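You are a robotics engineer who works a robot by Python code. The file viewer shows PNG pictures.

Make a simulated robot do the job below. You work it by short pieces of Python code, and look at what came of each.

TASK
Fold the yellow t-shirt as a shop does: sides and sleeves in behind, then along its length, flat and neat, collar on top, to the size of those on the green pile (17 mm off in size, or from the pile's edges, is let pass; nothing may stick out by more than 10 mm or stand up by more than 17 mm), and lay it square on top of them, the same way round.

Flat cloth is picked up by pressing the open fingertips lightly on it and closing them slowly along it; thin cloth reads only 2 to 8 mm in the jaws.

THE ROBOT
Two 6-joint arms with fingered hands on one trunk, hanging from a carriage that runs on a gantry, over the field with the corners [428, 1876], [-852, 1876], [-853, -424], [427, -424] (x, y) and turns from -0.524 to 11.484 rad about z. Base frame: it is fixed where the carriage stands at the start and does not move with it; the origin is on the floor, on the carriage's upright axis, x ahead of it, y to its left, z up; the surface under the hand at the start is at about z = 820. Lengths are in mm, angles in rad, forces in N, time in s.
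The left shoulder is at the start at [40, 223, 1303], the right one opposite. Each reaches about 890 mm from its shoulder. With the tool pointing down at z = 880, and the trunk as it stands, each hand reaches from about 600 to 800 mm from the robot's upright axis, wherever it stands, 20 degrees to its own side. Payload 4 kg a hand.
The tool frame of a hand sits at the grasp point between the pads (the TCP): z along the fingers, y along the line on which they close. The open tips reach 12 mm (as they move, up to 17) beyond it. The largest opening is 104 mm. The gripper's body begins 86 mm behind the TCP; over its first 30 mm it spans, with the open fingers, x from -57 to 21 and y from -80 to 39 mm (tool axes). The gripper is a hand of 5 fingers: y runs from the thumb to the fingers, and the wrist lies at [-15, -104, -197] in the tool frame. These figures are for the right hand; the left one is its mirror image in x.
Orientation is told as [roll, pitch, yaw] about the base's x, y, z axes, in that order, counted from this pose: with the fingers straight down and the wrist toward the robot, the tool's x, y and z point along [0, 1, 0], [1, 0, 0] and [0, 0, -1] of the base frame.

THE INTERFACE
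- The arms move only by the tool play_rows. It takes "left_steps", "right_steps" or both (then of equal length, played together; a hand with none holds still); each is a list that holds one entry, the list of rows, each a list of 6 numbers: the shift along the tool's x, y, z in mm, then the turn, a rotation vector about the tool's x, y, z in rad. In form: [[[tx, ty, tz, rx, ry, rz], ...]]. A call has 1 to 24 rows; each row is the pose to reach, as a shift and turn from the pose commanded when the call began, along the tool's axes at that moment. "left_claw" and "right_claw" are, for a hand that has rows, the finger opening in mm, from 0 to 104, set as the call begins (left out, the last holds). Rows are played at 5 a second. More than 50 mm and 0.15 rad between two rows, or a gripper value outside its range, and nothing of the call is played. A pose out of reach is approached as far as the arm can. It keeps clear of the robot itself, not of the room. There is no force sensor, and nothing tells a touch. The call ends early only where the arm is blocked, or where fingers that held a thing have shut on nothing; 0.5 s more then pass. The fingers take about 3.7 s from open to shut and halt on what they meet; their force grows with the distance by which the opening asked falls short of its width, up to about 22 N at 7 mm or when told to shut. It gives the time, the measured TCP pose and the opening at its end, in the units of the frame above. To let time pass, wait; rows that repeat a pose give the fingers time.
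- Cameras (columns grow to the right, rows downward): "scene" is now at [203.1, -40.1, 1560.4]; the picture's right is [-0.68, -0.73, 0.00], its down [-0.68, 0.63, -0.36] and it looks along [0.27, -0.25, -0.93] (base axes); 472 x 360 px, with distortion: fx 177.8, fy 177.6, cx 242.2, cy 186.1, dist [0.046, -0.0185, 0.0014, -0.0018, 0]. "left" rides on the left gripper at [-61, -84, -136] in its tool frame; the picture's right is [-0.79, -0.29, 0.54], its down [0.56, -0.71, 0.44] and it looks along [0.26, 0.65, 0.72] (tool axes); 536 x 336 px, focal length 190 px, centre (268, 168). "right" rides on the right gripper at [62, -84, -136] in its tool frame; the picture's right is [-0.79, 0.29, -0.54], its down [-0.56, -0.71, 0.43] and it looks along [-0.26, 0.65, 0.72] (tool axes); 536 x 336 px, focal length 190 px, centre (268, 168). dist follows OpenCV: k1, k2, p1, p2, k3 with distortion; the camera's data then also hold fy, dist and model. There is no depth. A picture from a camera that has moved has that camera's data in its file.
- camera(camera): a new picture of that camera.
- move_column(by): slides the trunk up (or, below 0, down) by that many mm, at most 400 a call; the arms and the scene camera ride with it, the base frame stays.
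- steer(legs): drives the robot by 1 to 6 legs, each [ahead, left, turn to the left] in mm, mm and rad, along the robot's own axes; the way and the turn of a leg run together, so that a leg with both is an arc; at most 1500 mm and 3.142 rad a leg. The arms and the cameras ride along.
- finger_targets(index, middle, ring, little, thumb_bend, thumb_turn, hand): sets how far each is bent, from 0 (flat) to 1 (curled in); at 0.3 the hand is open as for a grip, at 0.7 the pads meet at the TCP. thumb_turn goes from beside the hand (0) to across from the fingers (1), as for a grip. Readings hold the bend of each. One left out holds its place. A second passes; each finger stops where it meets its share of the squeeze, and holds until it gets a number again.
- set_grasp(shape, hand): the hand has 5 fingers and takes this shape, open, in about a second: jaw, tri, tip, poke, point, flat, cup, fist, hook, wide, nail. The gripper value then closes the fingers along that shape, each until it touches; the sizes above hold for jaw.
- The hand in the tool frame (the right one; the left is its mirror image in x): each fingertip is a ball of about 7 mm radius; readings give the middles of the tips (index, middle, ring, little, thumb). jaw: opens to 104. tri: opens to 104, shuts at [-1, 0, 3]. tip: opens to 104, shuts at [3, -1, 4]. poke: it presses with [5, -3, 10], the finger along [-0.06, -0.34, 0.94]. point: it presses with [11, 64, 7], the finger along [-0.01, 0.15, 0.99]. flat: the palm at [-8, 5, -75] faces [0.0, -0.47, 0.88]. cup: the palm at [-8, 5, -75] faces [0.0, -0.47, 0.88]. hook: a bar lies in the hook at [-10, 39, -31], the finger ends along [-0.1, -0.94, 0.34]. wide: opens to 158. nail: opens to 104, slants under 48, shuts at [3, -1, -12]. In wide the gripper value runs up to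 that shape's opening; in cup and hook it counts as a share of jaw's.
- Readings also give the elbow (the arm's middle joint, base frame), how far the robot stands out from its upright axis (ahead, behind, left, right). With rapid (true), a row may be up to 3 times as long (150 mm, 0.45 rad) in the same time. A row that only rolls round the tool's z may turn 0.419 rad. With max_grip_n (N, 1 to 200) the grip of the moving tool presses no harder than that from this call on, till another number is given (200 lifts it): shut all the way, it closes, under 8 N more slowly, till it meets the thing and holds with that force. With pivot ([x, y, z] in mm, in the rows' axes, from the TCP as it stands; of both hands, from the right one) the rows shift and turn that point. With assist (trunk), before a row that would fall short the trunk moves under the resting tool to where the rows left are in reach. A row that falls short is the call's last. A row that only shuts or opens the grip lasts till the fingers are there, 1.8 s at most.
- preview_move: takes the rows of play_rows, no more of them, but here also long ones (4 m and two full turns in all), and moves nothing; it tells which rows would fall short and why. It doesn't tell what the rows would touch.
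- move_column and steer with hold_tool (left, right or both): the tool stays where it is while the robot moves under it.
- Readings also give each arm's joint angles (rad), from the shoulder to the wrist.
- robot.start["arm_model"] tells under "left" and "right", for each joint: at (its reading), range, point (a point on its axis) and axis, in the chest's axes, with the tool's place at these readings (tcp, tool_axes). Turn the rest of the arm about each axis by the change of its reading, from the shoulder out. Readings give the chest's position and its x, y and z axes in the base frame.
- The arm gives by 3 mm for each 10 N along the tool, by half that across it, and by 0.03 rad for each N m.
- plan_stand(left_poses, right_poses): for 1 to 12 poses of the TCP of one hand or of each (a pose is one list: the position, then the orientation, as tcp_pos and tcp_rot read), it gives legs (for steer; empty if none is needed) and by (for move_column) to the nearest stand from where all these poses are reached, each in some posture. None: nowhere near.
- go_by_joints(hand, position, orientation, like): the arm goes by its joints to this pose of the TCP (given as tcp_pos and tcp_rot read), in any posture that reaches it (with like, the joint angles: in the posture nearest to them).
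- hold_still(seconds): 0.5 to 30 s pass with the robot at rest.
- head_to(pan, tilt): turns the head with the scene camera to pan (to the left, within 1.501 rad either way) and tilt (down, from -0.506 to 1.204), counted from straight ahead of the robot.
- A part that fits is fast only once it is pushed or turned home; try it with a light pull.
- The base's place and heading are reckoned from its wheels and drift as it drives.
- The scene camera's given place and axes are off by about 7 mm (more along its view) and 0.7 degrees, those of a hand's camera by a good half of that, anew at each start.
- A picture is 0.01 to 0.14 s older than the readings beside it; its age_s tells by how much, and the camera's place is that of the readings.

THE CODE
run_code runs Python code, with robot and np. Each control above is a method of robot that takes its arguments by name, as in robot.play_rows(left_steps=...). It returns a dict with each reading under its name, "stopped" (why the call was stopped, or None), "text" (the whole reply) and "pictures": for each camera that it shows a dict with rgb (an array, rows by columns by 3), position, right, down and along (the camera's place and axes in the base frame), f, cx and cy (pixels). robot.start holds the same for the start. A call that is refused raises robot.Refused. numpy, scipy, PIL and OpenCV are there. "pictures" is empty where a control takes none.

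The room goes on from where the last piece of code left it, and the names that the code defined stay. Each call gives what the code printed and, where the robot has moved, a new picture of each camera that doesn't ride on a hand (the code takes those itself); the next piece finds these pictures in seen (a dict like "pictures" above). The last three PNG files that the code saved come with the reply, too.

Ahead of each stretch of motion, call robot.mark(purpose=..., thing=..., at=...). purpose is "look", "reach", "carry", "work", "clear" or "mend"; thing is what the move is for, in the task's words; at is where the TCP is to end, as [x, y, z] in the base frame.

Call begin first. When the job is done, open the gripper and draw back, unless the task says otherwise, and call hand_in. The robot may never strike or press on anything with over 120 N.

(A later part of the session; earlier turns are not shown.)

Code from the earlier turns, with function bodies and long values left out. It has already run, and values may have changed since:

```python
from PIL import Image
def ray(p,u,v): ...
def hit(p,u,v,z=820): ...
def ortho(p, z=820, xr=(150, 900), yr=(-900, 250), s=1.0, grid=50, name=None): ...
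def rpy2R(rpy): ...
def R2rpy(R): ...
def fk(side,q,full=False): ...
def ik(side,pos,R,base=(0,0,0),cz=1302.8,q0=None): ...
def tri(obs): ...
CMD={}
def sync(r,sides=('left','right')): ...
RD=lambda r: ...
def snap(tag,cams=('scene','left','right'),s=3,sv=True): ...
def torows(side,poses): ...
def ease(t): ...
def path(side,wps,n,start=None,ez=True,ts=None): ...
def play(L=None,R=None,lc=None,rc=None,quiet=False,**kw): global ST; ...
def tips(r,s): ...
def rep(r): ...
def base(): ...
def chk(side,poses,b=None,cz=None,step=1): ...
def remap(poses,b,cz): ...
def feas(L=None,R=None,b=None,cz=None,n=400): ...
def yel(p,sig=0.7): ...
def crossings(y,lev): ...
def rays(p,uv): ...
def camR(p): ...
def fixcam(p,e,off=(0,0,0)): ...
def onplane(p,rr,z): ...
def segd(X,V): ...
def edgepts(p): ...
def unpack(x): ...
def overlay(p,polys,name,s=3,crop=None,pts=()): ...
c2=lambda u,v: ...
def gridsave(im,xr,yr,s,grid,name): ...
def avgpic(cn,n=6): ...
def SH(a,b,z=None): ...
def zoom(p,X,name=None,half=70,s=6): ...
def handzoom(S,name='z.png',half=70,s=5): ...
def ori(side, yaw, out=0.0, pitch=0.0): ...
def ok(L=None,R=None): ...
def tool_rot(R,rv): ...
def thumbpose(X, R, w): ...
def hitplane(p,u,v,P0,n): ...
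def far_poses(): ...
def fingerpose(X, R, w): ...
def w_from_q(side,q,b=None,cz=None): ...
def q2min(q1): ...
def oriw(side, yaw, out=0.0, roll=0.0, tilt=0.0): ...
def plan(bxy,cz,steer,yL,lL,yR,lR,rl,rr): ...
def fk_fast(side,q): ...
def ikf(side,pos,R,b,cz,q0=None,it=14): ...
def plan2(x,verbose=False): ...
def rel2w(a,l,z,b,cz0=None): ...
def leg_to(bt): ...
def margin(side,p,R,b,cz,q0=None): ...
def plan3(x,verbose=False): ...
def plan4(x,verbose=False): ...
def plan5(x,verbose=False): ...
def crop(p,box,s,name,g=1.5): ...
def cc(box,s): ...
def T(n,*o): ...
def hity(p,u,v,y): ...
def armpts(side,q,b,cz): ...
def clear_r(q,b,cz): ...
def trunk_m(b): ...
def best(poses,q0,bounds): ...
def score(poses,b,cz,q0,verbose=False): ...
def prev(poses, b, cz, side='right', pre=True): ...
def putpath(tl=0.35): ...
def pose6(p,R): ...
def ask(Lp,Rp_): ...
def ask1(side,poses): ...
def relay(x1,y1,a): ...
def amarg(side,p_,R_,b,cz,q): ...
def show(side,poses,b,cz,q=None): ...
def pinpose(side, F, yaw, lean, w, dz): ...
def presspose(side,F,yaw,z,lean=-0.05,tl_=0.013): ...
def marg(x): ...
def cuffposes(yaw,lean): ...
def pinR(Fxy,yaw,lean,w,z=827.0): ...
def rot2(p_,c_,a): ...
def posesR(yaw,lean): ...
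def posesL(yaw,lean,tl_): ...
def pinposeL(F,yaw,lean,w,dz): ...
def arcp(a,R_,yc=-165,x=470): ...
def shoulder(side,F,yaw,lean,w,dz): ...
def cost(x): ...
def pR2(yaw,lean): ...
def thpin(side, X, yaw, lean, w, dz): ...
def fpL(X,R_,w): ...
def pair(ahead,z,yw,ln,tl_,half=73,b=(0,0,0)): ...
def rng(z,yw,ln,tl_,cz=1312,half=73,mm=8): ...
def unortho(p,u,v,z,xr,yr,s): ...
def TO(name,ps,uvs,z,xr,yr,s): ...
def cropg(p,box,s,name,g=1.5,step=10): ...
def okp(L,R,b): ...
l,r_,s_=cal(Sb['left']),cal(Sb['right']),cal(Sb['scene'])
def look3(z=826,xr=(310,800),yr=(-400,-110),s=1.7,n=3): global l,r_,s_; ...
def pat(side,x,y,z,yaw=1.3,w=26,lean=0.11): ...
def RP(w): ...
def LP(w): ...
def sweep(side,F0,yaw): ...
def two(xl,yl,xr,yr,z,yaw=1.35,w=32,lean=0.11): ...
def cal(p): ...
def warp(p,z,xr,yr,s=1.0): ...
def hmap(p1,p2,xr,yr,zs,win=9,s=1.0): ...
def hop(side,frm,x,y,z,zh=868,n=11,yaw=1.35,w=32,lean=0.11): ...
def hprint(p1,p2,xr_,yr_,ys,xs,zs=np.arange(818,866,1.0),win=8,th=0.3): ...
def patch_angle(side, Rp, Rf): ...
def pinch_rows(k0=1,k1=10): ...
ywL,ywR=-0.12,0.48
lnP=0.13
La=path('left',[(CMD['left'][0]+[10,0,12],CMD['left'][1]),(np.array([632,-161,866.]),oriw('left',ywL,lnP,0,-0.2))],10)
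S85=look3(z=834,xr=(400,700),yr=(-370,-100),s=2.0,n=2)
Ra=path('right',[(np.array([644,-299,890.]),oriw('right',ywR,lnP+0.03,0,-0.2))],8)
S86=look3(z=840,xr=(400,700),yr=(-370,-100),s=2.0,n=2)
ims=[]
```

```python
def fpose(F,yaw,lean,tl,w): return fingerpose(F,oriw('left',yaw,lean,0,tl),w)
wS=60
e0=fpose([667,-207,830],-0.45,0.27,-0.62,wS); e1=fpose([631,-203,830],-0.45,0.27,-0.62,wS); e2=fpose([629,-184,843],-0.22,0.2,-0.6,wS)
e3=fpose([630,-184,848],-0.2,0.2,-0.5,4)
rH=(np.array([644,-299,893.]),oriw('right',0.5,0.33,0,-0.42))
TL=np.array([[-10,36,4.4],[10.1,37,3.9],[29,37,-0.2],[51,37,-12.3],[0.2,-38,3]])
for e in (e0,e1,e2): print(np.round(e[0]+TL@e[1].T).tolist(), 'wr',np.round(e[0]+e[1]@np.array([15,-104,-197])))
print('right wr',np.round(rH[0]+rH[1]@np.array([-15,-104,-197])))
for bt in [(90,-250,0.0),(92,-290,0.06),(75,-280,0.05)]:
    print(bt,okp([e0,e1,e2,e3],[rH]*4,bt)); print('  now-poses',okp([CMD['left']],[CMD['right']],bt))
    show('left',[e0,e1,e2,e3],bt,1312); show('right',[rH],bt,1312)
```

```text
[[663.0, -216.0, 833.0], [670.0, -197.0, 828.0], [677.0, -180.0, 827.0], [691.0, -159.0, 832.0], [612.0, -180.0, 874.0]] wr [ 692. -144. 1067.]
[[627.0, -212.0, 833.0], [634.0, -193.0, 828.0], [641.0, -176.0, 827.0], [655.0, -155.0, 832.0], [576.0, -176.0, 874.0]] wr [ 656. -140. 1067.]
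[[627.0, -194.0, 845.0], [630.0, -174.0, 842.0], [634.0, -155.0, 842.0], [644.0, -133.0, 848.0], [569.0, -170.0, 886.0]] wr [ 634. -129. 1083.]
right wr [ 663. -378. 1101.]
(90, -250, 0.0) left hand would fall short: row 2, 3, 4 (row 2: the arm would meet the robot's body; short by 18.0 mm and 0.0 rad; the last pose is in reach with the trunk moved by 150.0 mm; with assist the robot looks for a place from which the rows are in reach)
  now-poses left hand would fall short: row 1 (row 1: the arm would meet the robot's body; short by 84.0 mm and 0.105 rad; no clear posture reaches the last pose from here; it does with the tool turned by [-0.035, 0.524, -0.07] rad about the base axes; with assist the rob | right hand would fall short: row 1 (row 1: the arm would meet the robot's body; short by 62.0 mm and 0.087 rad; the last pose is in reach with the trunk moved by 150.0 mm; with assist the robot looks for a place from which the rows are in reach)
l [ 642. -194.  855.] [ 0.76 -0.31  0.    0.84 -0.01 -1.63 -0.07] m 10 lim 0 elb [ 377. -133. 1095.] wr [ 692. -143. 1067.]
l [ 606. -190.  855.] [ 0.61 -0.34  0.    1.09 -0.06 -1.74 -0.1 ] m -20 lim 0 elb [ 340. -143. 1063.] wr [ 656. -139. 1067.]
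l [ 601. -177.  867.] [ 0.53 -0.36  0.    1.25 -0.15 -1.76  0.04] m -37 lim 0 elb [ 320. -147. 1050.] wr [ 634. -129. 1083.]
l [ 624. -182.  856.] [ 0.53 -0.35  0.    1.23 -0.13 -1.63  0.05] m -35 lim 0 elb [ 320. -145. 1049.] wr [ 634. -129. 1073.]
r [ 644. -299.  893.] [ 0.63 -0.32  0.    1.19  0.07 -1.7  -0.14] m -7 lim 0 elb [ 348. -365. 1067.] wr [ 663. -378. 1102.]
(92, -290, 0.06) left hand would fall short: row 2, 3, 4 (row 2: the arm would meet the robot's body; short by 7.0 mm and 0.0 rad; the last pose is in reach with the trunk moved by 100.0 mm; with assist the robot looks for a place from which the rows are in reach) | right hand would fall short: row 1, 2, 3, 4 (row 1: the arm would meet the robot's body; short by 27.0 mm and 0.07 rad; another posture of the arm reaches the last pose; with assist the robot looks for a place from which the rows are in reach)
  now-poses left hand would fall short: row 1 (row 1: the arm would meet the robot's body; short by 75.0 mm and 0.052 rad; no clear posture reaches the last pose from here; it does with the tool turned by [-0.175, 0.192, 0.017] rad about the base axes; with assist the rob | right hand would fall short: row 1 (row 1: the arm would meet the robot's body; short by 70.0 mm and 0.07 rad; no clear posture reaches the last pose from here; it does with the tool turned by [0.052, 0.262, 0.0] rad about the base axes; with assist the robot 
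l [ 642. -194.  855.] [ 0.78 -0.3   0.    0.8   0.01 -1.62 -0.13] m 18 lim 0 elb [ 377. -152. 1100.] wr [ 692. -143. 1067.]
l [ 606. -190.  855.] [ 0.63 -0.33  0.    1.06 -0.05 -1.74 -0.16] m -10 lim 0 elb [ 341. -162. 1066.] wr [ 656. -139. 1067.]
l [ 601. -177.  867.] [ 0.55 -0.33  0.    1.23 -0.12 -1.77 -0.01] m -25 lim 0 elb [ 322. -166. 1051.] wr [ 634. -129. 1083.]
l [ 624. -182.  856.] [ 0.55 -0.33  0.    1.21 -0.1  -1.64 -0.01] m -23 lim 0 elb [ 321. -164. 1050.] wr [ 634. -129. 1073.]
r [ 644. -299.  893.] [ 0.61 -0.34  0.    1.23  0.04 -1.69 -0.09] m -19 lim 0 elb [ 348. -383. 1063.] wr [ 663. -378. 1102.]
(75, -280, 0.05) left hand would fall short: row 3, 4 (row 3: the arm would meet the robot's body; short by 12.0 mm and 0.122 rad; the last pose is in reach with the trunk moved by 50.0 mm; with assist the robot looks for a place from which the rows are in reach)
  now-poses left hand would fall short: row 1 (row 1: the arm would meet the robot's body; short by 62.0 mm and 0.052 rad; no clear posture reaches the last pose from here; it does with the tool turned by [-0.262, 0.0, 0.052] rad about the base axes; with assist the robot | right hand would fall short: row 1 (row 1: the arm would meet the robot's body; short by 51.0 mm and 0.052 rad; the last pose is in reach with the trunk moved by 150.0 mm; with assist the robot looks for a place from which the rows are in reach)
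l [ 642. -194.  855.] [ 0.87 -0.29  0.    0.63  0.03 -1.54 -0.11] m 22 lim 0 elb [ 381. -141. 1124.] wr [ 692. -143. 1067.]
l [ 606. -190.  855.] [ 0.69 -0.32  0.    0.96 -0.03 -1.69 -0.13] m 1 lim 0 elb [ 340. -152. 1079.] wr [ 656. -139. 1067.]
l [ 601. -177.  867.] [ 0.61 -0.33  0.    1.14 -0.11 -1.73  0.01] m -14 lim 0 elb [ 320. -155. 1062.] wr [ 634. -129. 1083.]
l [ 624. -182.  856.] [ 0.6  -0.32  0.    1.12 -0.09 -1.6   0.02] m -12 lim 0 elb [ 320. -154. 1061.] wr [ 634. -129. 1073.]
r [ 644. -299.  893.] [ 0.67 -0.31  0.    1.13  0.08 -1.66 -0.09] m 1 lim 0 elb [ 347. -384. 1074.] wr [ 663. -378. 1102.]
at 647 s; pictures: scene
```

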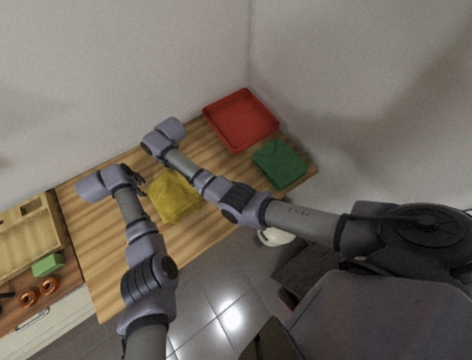

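```python
e0=fpose([666,-207,830],-0.42,0.27,-0.50,wS); e1=fpose([631,-203,830],-0.42,0.28,-0.65,wS); e2=fpose([629,-184,843],-0.22,0.2,-0.66,wS)
e3=fpose([630,-184,848],-0.2,0.2,-0.56,4)
r1=(np.array([644,-299,893.]),oriw('right',0.5,0.33,0,-0.27)); rH=(np.array([644,-299,893.]),oriw('right',0.5,0.35,0,-0.38))
for e in (e0,e1,e2,e3): print(np.round(e[0]+TL@e[1].T).tolist(), 'wr',np.round(e[0]+e[1]@np.array([15,-104,-197])))
print('r1 now',feas(None,[r1]))
for bt in [(48,-268,0.05),(48,-250,0.03),(52,-282,0.06)]:
    print(bt,okp([e0,e1,e2,e3],[rH]*4,bt)); print('  r1',okp([e0],[r1],bt))
    show('left',[e0,e1,e2,e3],bt,1312); show('right',[r1,rH],bt,1312)
```

```text
[[662.0, -216.0, 833.0], [669.0, -197.0, 828.0], [676.0, -180.0, 827.0], [688.0, -158.0, 832.0], [606.0, -180.0, 867.0]] wr [ 664. -131. 1064.]
[[627.0, -212.0, 833.0], [633.0, -193.0, 828.0], [640.0, -175.0, 827.0], [653.0, -154.0, 831.0], [577.0, -178.0, 876.0]] wr [ 661. -140. 1066.]
[[627.0, -194.0, 845.0], [630.0, -174.0, 842.0], [634.0, -155.0, 842.0], [644.0, -133.0, 848.0], [572.0, -171.0, 890.0]] wr [ 648. -132. 1083.]
[[651.0, -198.0, 835.0], [654.0, -179.0, 832.0], [658.0, -160.0, 832.0], [667.0, -137.0, 838.0], [591.0, -176.0, 874.0]] wr [ 648. -132. 1073.]
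r1 now every row is in reach
(48, -268, 0.05) OK
  r1 OK
l [ 638. -193.  851.] [ 0.86 -0.29  0.    0.65  0.06 -1.43 -0.11] m 22 lim 0 elb [ 352. -129. 1121.] wr [ 663. -131. 1065.]
l [ 606. -191.  856.] [ 0.86 -0.31  0.    0.66  0.02 -1.57 -0.06] m 16 lim 0 elb [ 349. -135. 1120.] wr [ 661. -140. 1066.]
l [ 603. -177.  869.] [ 0.77 -0.32  0.    0.85 -0.07 -1.66  0.07] m 11 lim 0 elb [ 332. -138. 1099.] wr [ 648. -132. 1083.]
l [ 624. -182.  856.] [ 0.77 -0.31  0.    0.82 -0.06 -1.53  0.08] m 12 lim 0 elb [ 332. -136. 1099.] wr [ 647. -132. 1073.]
r [ 644. -299.  893.] [ 0.65 -0.26  0.    1.18  0.17 -1.55 -0.15] m 20 lim 0 elb [ 320. -389. 1066.] wr [ 636. -393. 1096.]
r [ 644. -299.  893.] [ 0.73 -0.26  0.    1.04  0.16 -1.59 -0.1 ] m 31 lim 0 elb [ 340. -390. 1085.] wr [ 657. -385. 1099.]
(48, -250, 0.03) OK
  r1 OK
l [ 638. -193.  851.] [ 0.85 -0.3   0.    0.67  0.05 -1.43 -0.09] m 18 lim 0 elb [ 351. -121. 1119.] wr [ 663. -131. 1065.]
l [ 606. -191.  856.] [ 0.85 -0.32  0.    0.67  0.01 -1.57 -0.03] m 12 lim 0 elb [ 349. -126. 1118.] wr [ 661. -140. 1066.]
l [ 603. -177.  869.] [ 0.77 -0.33  0.    0.86 -0.08 -1.66  0.1 ] m 5 lim 0 elb [ 332. -129. 1098.] wr [ 648. -132. 1083.]
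l [ 624. -182.  856.] [ 0.77 -0.32  0.    0.83 -0.07 -1.53  0.1 ] m 7 lim 0 elb [ 332. -128. 1098.] wr [ 647. -132. 1073.]
r [ 644. -299.  893.] [ 0.66 -0.25  0.    1.17  0.19 -1.56 -0.17] m 26 lim 0 elb [ 320. -381. 1066.] wr [ 636. -393. 1096.]
r [ 644. -299.  893.] [ 0.74 -0.24  0.    1.03  0.18 -1.59 -0.13] m 36 lim 0 elb [ 339. -382. 1086.] wr [ 657. -385. 1099.]
(52, -282, 0.06) OK
  r1 OK
l [ 638. -193.  851.] [ 0.84 -0.28  0.    0.69  0.06 -1.46 -0.13] m 26 lim 0 elb [ 350. -137. 1115.] wr [ 663. -131. 1065.]
l [ 606. -191.  856.] [ 0.83 -0.3   0.    0.7   0.02 -1.6  -0.08] m 20 lim 0 elb [ 348. -143. 1113.] wr [ 661. -140. 1066.]
l [ 603. -177.  869.] [ 0.76 -0.31  0.    0.88 -0.06 -1.68  0.05] m 13 lim 0 elb [ 332. -145. 1095.] wr [ 648. -132. 1083.]
l [ 624. -182.  856.] [ 0.76 -0.3   0.    0.85 -0.05 -1.55  0.05] m 15 lim 0 elb [ 332. -144. 1094.] wr [ 647. -132. 1073.]
r [ 644. -299.  893.] [ 0.64 -0.28  0.    1.19  0.14 -1.55 -0.14] m 9 lim 0 elb [ 320. -394. 1064.] wr [ 636. -393. 1096.]
r [ 644. -299.  893.] [ 0.72 -0.27  0.    1.06  0.14 -1.59 -0.09] m 22 lim 0 elb [ 340. -395. 1082.] wr [ 657. -385. 1099.]
at 647 s; pictures: scene
```

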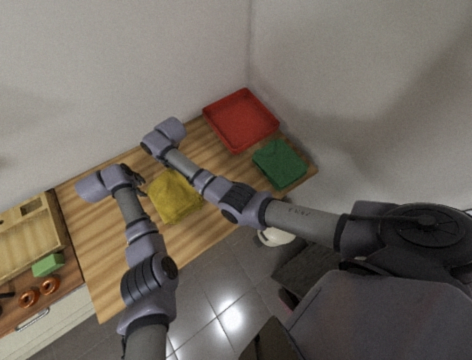

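```python
robot.mark(purpose='mend',thing='yellow t-shirt left fold corner',at=[638,-193,851])
La=path('left',[(np.array([625,-163,885.]),oriw('left',-0.15,0.2,0,-0.22))],5); Ra=path('right',[r1],5)
ok(La,Ra); play(La,Ra,lc=wS,quiet=True)
bt=(47,-272,0.05)
r=robot.steer(legs=[leg_to(bt)],hold_tool='right'); ST=r; sync(r); print(base()); rep(r)
e0u=(e0[0]+[6,0,14],e0[1])
La=path('left',[e0u],9); Ra=path('right',[rH],9)
ok(La+[e0,e1,e2],Ra+[rH]*3); play(La,Ra)
S87=look3(z=850,xr=(450,720),yr=(-370,-100),s=2.0,n=2)
hprint(l,r_,(570,680),(-250,-125),range(-150,-236,-5),range(660,580,-5),zs=np.arange(818,890,1.0),win=3.5,th=0.45)
```

```text
(48.1, -267.6, 0.052)
t 651.1 stopped None chest [48.1, -269.1, 1312.2]
  left [704.6, -170.6, 885.0] [-0.197, 0.22, -0.25] err [0. 0. 0.] w 58.5 bend [0.47, 0.47, 0.47, 0.46, 0.48, 0.99]
     tips [[-9.0, 36.9, 3.1], [10.0, 37.0, 4.2], [28.8, 36.8, 0.2], [51.0, 38.9, -11.6], [0.4, -37.8, 3.0]]
  right [645.4, -297.1, 893.3] [0.335, 0.272, 0.501] err [0. 0. 0.] w 0.0 bend [0.7, 0.7, 0.72, 0.72, 0.7, 1.0]
     tips [[5.6, 5.2, 5.0], [-10.4, 3.9, 5.4], [-25.6, -1.5, 1.0], [-42.3, 0.9, -13.5], [-0.3, -11.3, 4.3]]
t 653.5 stopped None chest [47.8, -269.3, 1312.2]
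  left [644.0, -193.1, 865.6] [-0.267, 0.501, -0.415] err [-0.2  0.3  0.3] w 58.5 bend [0.47, 0.47, 0.47, 0.46, 0.48, 0.99]
     tips [[-9.0, 36.9, 3.1], [10.0, 37.0, 4.2], [28.8, 36.8, 0.2], [51.0, 38.9, -11.6], [0.4, -37.8, 3.0]]
  right [643.5, -298.9, 893.0] [0.353, 0.379, 0.497] err [-0.5  0.1  0. ] w 0.0 bend [0.7, 0.7, 0.72, 0.72, 0.7, 1.0]
     tips [[5.6, 5.2, 5.0], [-10.1, 3.0, 5.7], [-25.6, -1.5, 1.0], [-42.3, 0.9, -13.5], [-0.3, -11.3, 4.3]]
cams [ 633. -212. 1020.] [ 614. -301. 1065.] [ 245. -306. 1563.]
x\y   -150  -155  -160  -165  -170  -175  -180  -185  -190  -195  -200  -205  -210  -215  -220  -225  -230  -235
 660     .     .     .     .   849     .   818   818     .     .     .     .     .     .   873     .   818   836
 655     .     .     .     .     .   818   818   822     .     .     .   865   850   840   850   862   831   843
 650     .     .     .     .     .     .   822   824   839     .     .     .   846   863   859   864   875   880
 645     .     .     .     .     .     .   845   825   836     .     .     .     .   866   868   868   886   889
 640     .     .     .     .     .   844   849   852   835   844     .     .     .   870   871   887   889   889
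 635   886     .     .     .     .   851   851   853   856     .   865   868   870   872   873   876   878   881
 630     .     .   867     .     .     .     .   889   862   864   866   868   869   871   872   875   878   882
 625     .   864   867     .     .     .   875   875   875   864   865   867   868   869   871   873   876   879
 620     .   865   869     .     .   882   883   873   873   861   863   865   866   868   870   871   871   872
 615     .     .   889     .     .   879   872   872   873   860   861   862   863   864   865   866   868   869
 610     .   887   889   889     .   871   873   873   873   859   860   859   859   860   861   863   866   868
 605   876   882   888   889   865   871   873   873   873   874   852   853   854   857   859   861   864   866
 600   855   863   878   888     .   873   873   873   874   848   850   851   853   855   857   860   863   866
 595   849   858     .     .     .     .     .   844   845   846   849   851   853   855   857   860   863   867
 590   843   835   836   838     .     .     .   842   843   845     .   852   854   856   859   861   865   867
 585   833   833   834   836     .     .   839   840   843   847   851   854   856   858   860   862   864   865
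at 654 s; pictures: scene, _t.png, o.png, h.png
```

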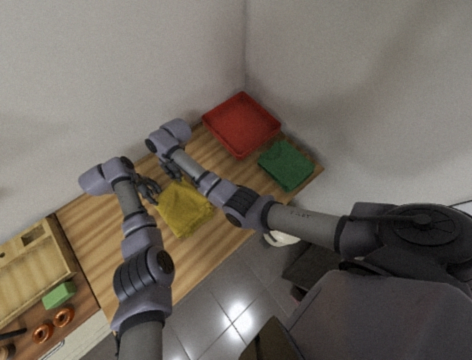

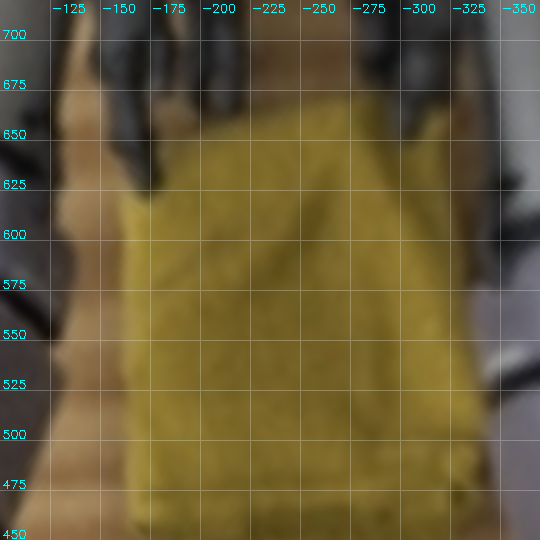

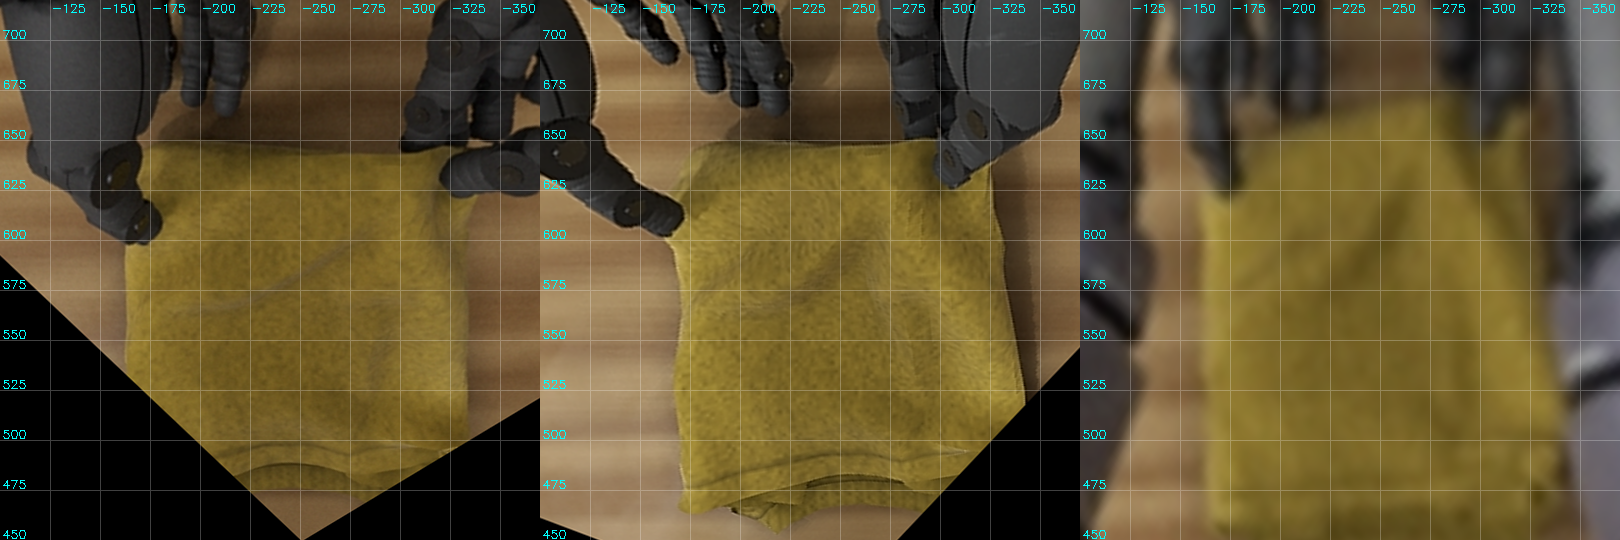

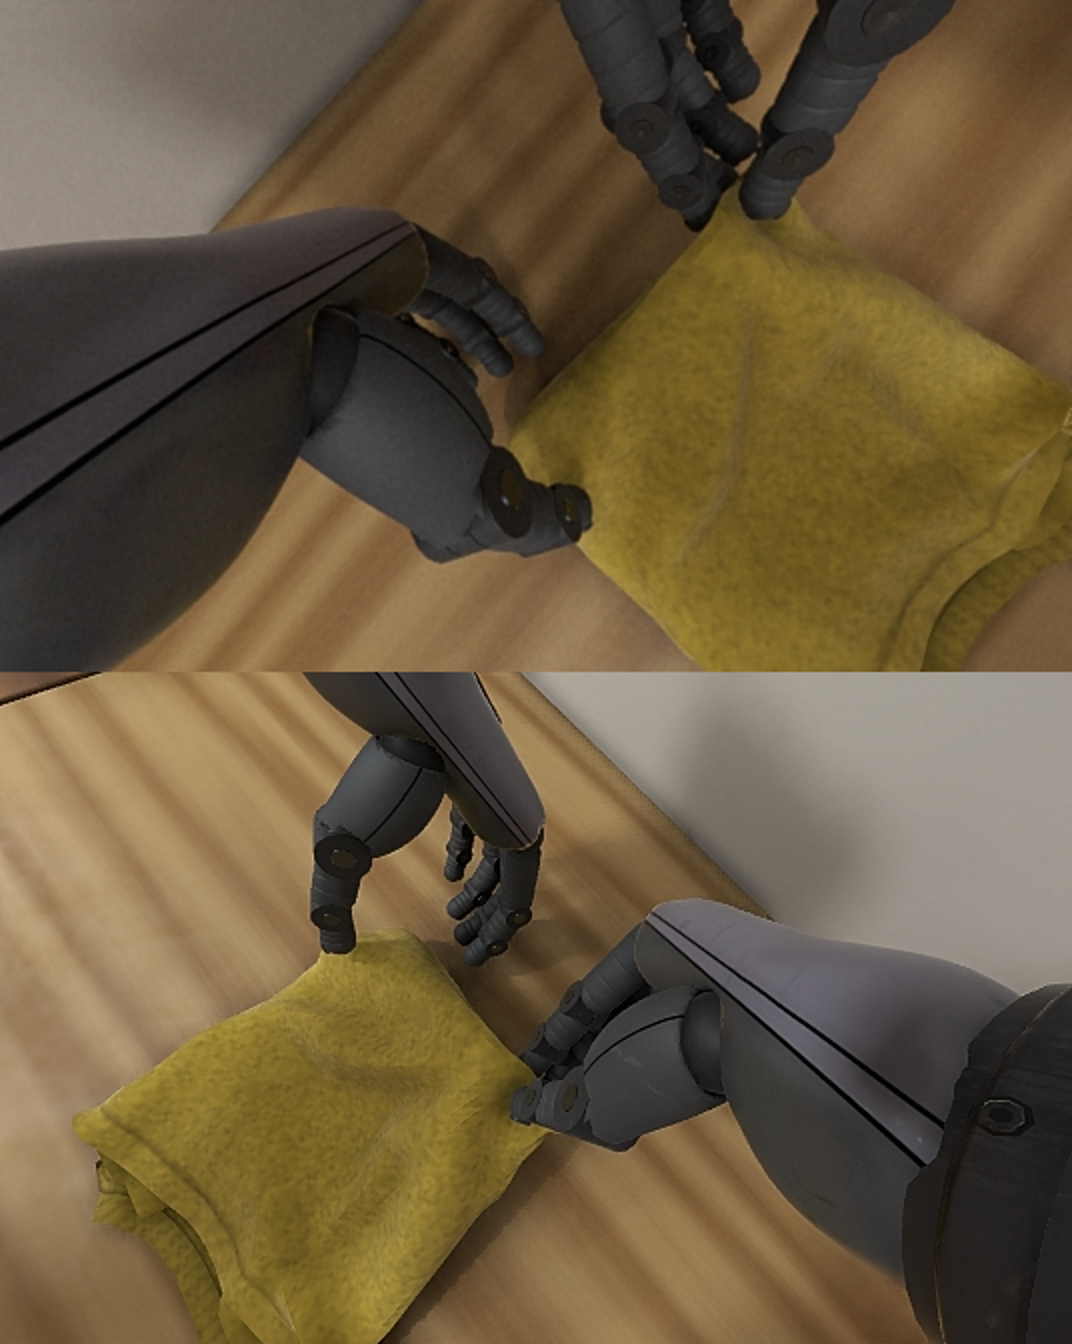

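```python
La=path('left',[e0,e1],11,ts=[0,0.32,1])
ok(La,None); play(La,None)
S88=look3(z=850,xr=(450,720),yr=(-370,-100),s=2.0,n=2)
cropg(S88['right'],(140,80,280,200),7,'b.png',1.5)
```

```text
t 656.3 stopped None chest [48.0, -269.3, 1312.2]
  left [606.3, -190.7, 856.0] [-0.274, 0.646, -0.419] err [-0.2  0.1  0.4] w 59.7 bend [0.47, 0.47, 0.46, 0.46, 0.47, 0.99]
     tips [[-9.0, 36.9, 3.1], [10.0, 37.0, 4.2], [28.6, 38.2, 0.0], [51.0, 38.9, -11.6], [0.4, -37.8, 3.0]]
  right [643.9, -299.0, 893.2] [0.353, 0.379, 0.497] err [-0.1  0.   0.2] w 0.0 bend [0.7, 0.7, 0.72, 0.72, 0.7, 1.0]
     tips [[5.6, 5.2, 5.0], [-10.1, 3.0, 5.7], [-25.6, -1.5, 1.0], [-42.3, 0.9, -13.5], [-0.3, -11.3, 4.3]]
cams [ 616. -217. 1010.] [ 614. -301. 1065.] [ 245. -306. 1563.]
at 656 s; pictures: scene, o.png, h.png, b.png
```

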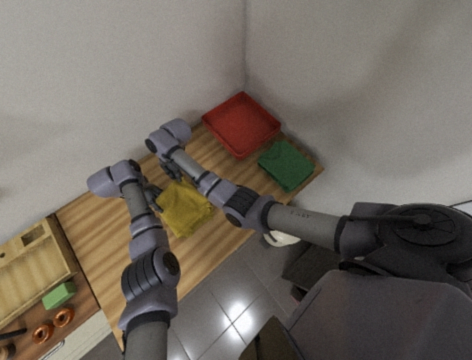

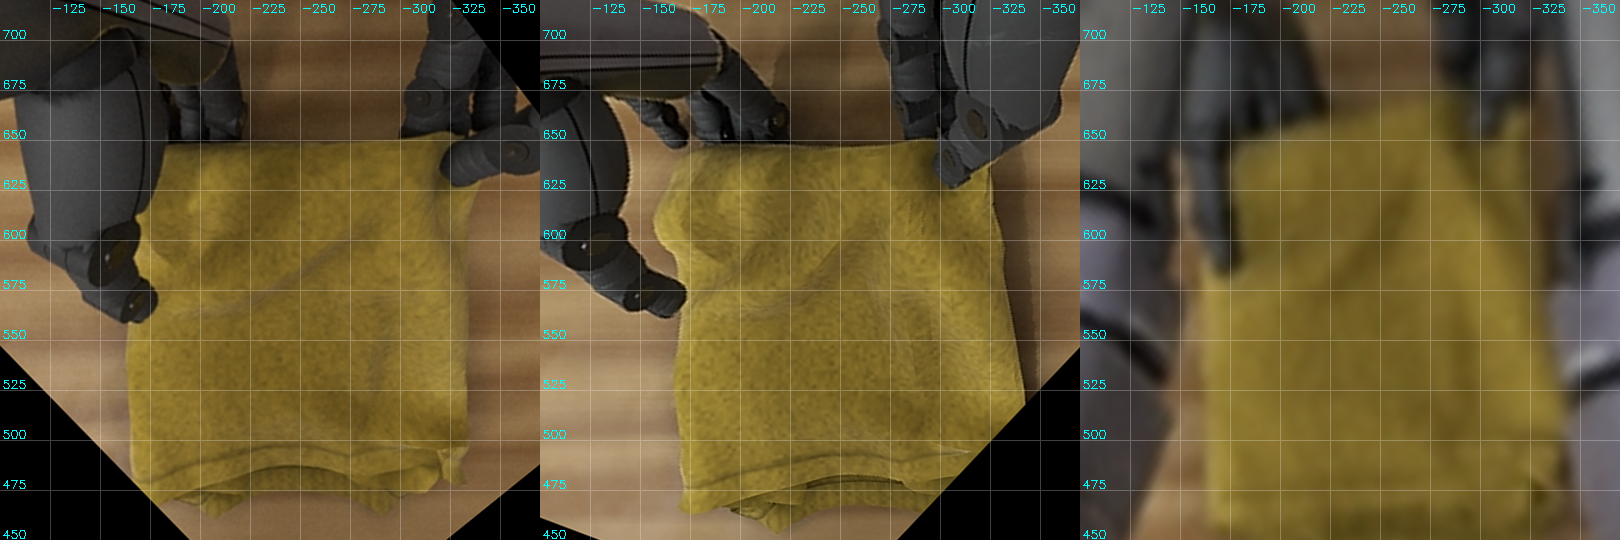

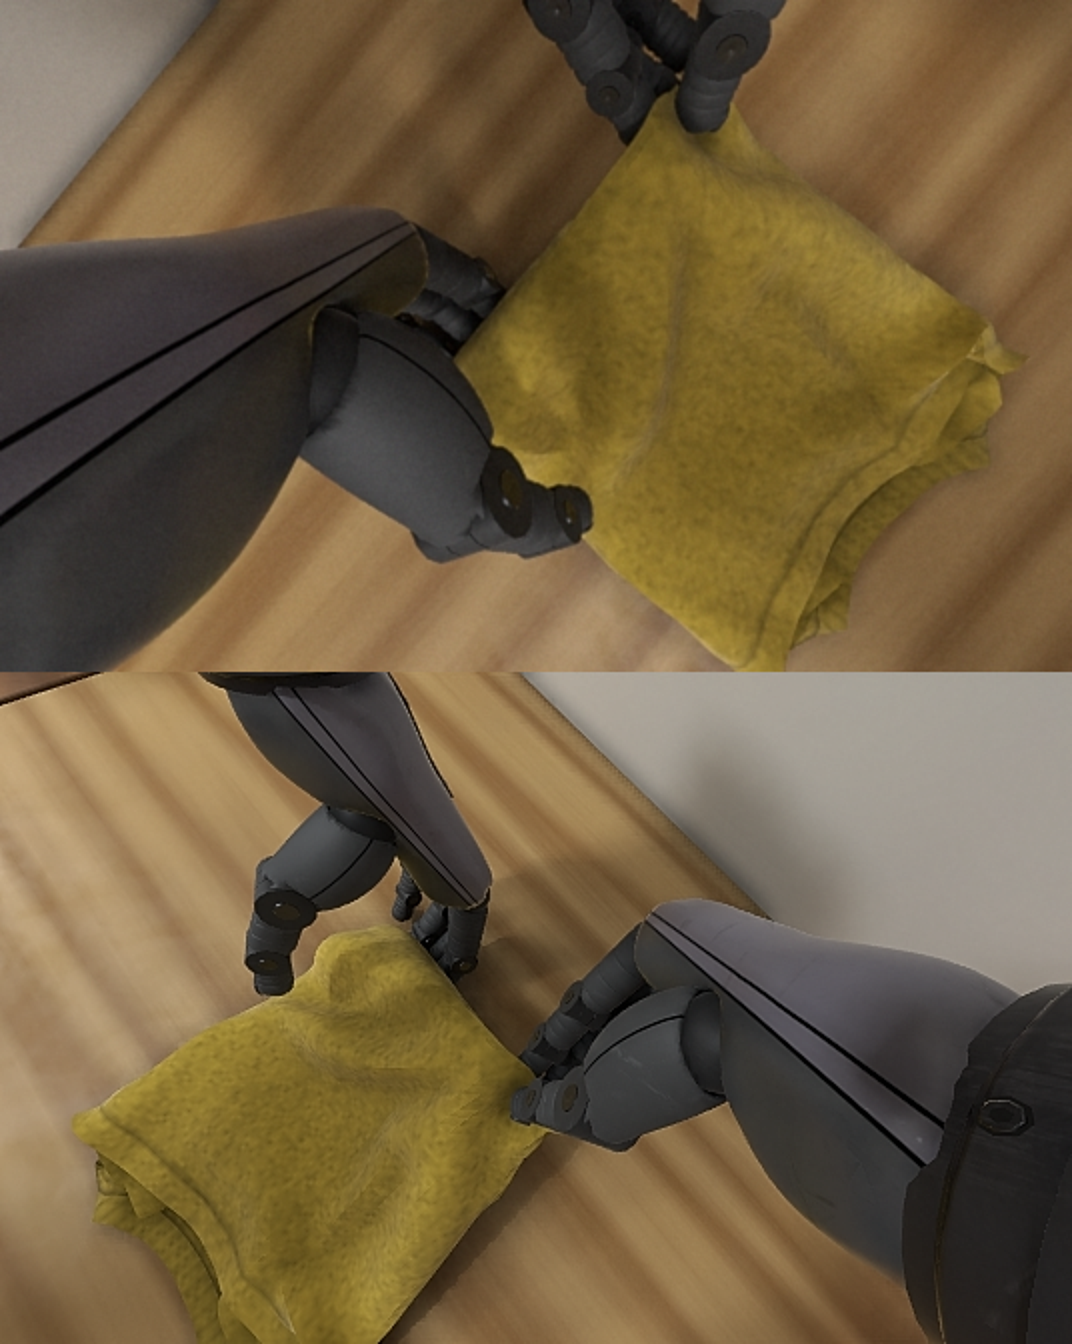

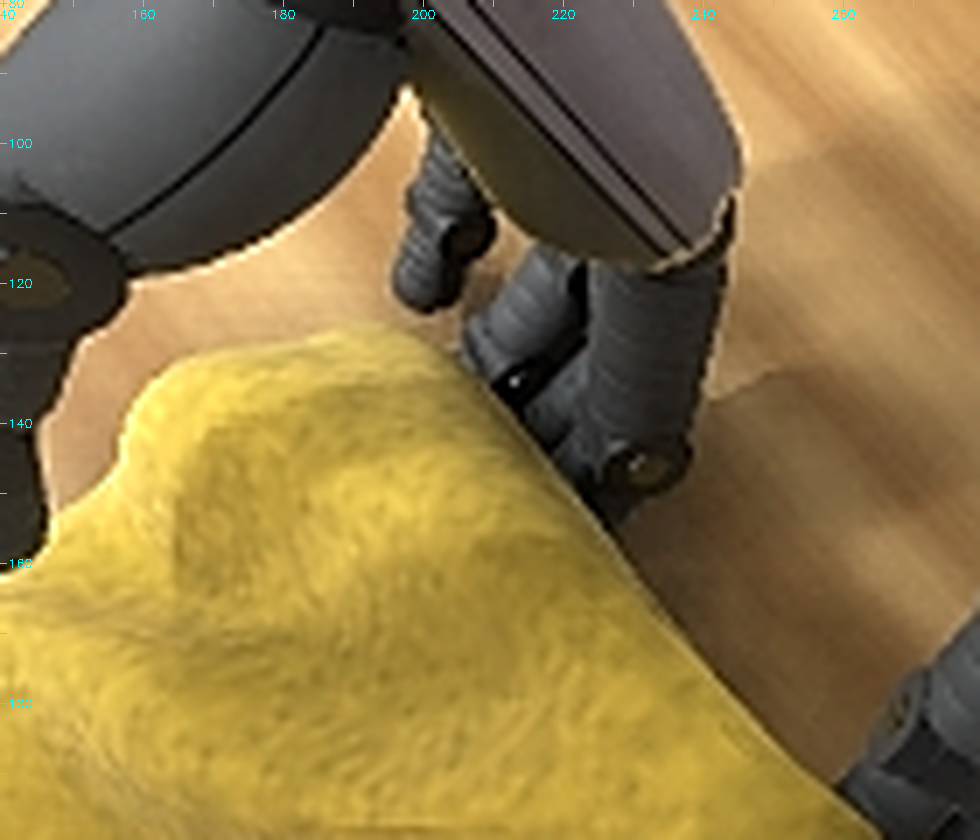

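```python
e2=fpose([631,-187,852],-0.25,0.2,-0.66,wS)
La=path('left',[e2],7)
ok(La,None); play(La,None)
S89=look3(z=860,xr=(450,720),yr=(-370,-100),s=2.0,n=2)
hprint(l,r_,(570,680),(-250,-125),range(-150,-236,-5),range(660,580,-5),zs=np.arange(818,900,1.0),win=3.5,th=0.45)
print(np.round(tips(ST,'left')))
cropg(S89['right'],(130,70,270,190),7,'b.png',1.5)
```

```text
t 658.3 stopped None chest [47.8, -269.3, 1312.2]
  left [604.7, -179.9, 877.9] [-0.206, 0.66, -0.255] err [-0.3 -0.4 -0.1] w 59.7 bend [0.47, 0.47, 0.47, 0.46, 0.47, 0.99]
     tips [[-9.0, 36.9, 3.1], [10.0, 37.0, 4.2], [28.6, 38.2, 0.0], [51.0, 38.9, -11.6], [0.4, -37.8, 3.0]]
  right [643.6, -299.0, 893.1] [0.353, 0.379, 0.497] err [-0.4  0.   0.1] w 0.0 bend [0.7, 0.7, 0.72, 0.72, 0.7, 1.0]
     tips [[6.2, 5.1, 4.2], [-10.1, 3.0, 5.7], [-25.6, -1.5, 1.0], [-42.3, 0.9, -13.5], [-0.2, -11.9, 4.5]]
cams [ 617. -214. 1030.] [ 614. -301. 1065.] [ 245. -306. 1563.]
x\y   -150  -155  -160  -165  -170  -175  -180  -185  -190  -195  -200  -205  -210  -215  -220  -225  -230  -235
 660     .   850   846   844   845     .     .     .   894   862   864   866   867   868   827   850   852   861
 655     .   852   853   844   818   818     .   893   894   862   862   860   858   860   818   818   858   875
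 650     .     .   843   843   818   818   818   893   890   859   858   850   850   823   818   818   833   835
 645     .   841   841   842   844   818   851   858   857   860   860   844   848   850   845   846   835   868
 640     .   841   841   842   818   818   850   858   858   860   860   842   847   899   899   864   868   887
 635     .     .     .   842   845   848   850   858   860   862   863   842   843   899   899   899   883   889
 630     .     .     .   857   863   869   876   884   889   874   876   877   861   863   865   884   886   889
 625     .     .   850   857   864   870   872   873   875   876   877   879   881   882   884   885   887   888
 620     .     .   851   875   876   870   871   873   875   876   878   880   881   882   884   885   886   887
 615   865     .     .   870   873   873   873   874   875   876   877   879   880   880   880   882   885     .
 610   860   861   863   866   870   873   873   874   874   875   876   876   877   877   872   869   869   869
 605   856   857   860   864   869   871   872   873   873   873   873   873   873     .     .   865   866   867
 600   857   859   860   863   867   869   870   871   871   868   867   866   853   857   859   861   863   866
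 595   857   857   858   862   865   865   862   859   859     .   851   851   851   854   856   858   863   866
 590     .     .   853   858   860   858   858   858   844   845   847   849   851   853   855   857     .   868
 585   882     .     .   827   888   889   856   839   841   843   846   849   851   821     .   864   866   868
[[ 630. -196.  854.]
 [ 632. -178.  850.]
 [ 637. -160.  850.]
 [ 648. -137.  855.]
 [ 574. -172.  899.]]
at 659 s; pictures: scene, o.png, h.png, b.png
```

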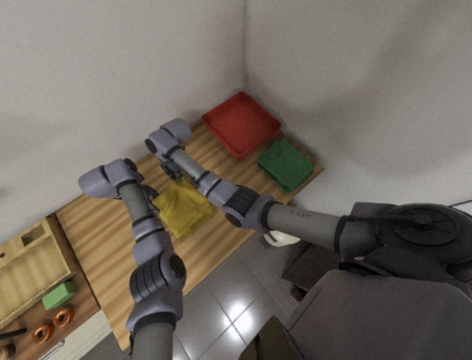

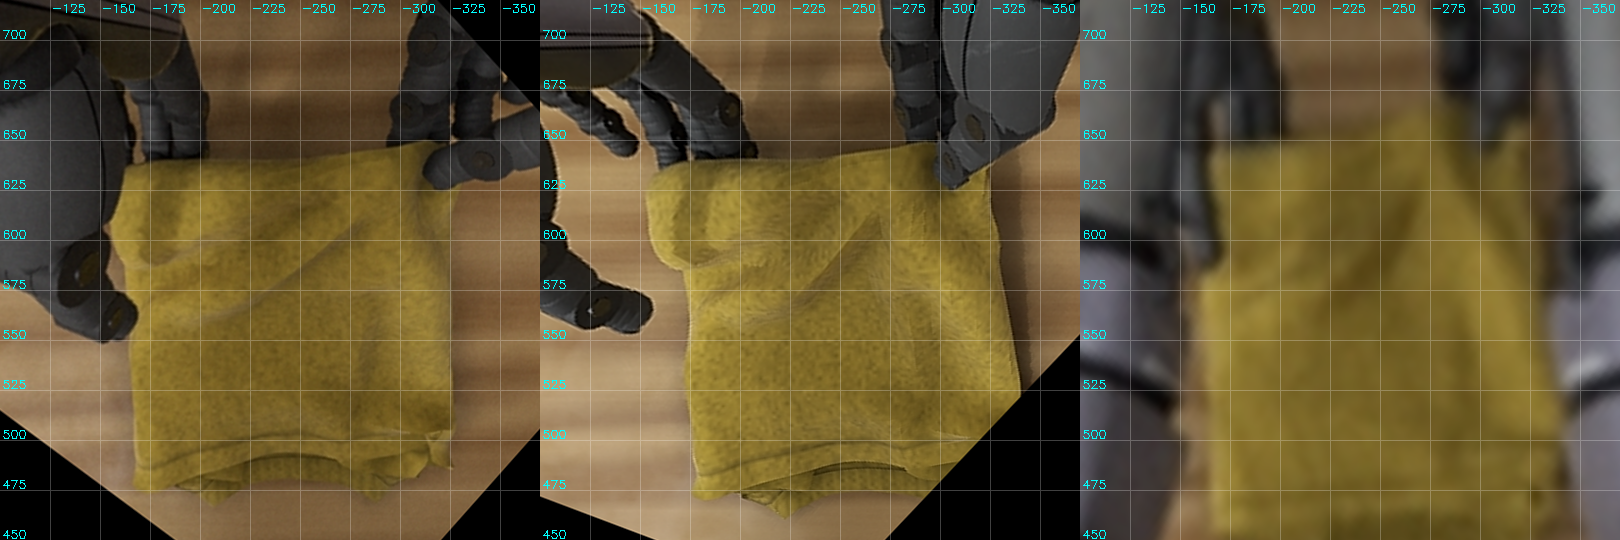

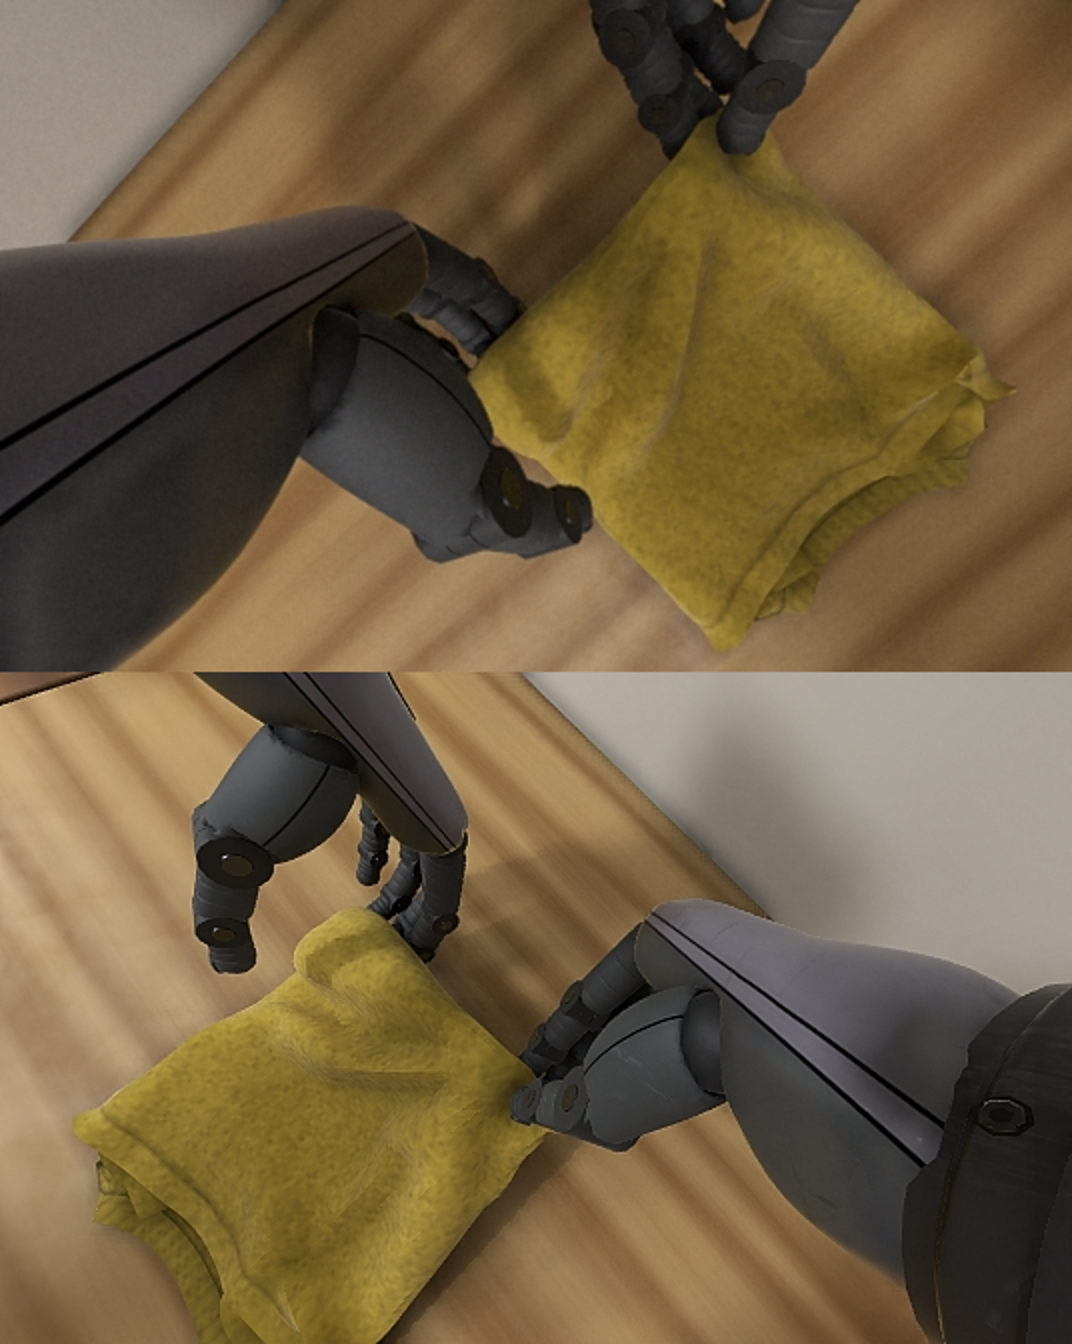

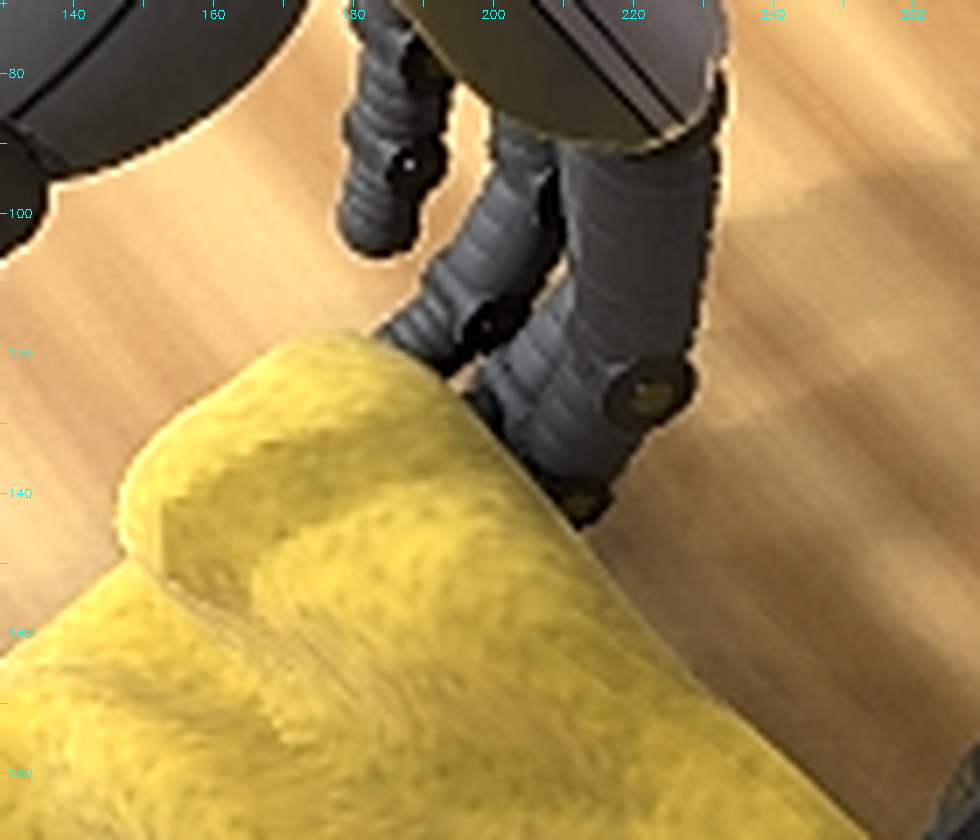

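```python
e2b=fpose([645,-185,868],-0.25,0.2,-0.60,wS)
La=path('left',[e2b],6)
ok(La,None); play(La,None)
S90=look3(z=870,xr=(450,720),yr=(-370,-100),s=2.0,n=2)
hprint(l,r_,(570,680),(-250,-125),range(-150,-236,-5),range(665,580,-5),zs=np.arange(830,910,1.0),win=3.5,th=0.45)
print(np.round(tips(ST,'left')))
cropg(S90['right'],(130,60,270,180),7,'b.png',1.5)
```

```text
t 664.2 stopped None chest [47.8, -269.3, 1312.2]
  left [617.1, -176.7, 892.3] [-0.202, 0.604, -0.255] err [-0.4  0.5  0. ] w 59.7 bend [0.47, 0.47, 0.47, 0.46, 0.47, 0.99]
     tips [[-9.0, 36.9, 3.1], [10.0, 37.0, 4.2], [28.6, 38.2, 0.0], [51.0, 38.9, -11.6], [0.4, -37.8, 3.0]]
  right [643.6, -298.9, 893.0] [0.353, 0.379, 0.497] err [-0.4  0.1  0. ] w 0.0 bend [0.7, 0.7, 0.72, 0.72, 0.7, 1.0]
     tips [[6.2, 5.1, 4.2], [-10.1, 3.0, 5.7], [-25.6, -1.5, 1.0], [-42.3, 0.9, -13.5], [-0.2, -11.9, 4.5]]
cams [ 622. -209. 1045.] [ 614. -301. 1065.] [ 245. -306. 1563.]
x\y   -150  -155  -160  -165  -170  -175  -180  -185  -190  -195  -200  -205  -210  -215  -220  -225  -230  -235
 665     .   871   862   862   862   836   907   907   903   876   876   869   868   831   830   873   889   878
 660   884   859   859   859   862     .   904   904   902   876   867   867   867   845   857   876   873   875
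 655   855   856   856   857   860   861   906   904   902   864   866   866   867   850   859   837   893   876
 650   855   855   855   856   858   859   859   859   861   863   863   863   865   852   864   855   858   904
 645     .   855   855   858   857   857   857   858   860   860   860   860     .   863   869   872   867   892
 640     .   852   856   859   859   857   858   860   862   861   860   860   895   901     .   879   882   901
 635     .     .   856   858   862   865   862   862   830   830   861   845   895   899   909   881     .   843
 630     .     .   857   860   865   868   870   870   864   866   845   845   861   879   882   885     .   844
 625     .     .   858   863   867   869   870   872   874   874   877   879   880   881   883   885   886   887
 620     .   843   859   863   867   869   870   872   873   875   877   879   880   881   882   883   885   886
 615     .   858   859   863   867   870   871   872   873   874   876   877   878   879   879   879   884     .
 610     .   859   860   862   867   869   869   870   871   873   874   874   875   875   867   866   866   867
 605     .   859   860   861   863   864   868   869   870   871   869   870   870   867   860   861   862   864
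 600   906   860   860   861   863   865   867   869   869   866     .     .     .   856   857   858   861   863
 595   905     .   860   860   861   903   905   868   854     .   848   848   850   852   854   856   860   866
 590   907     .     .   905   903   903   903   905   841   842   845   847   849   850   854   858   862   867
 585     .     .   899   902   903   903   903   904   839   841   844   847   849   851   862   863   865   867
[[ 643. -193.  870.]
 [ 645. -175.  866.]
 [ 651. -157.  866.]
 [ 662. -134.  871.]
 [ 585. -169.  911.]]
at 664 s; pictures: scene, o.png, h.png, b.png
```

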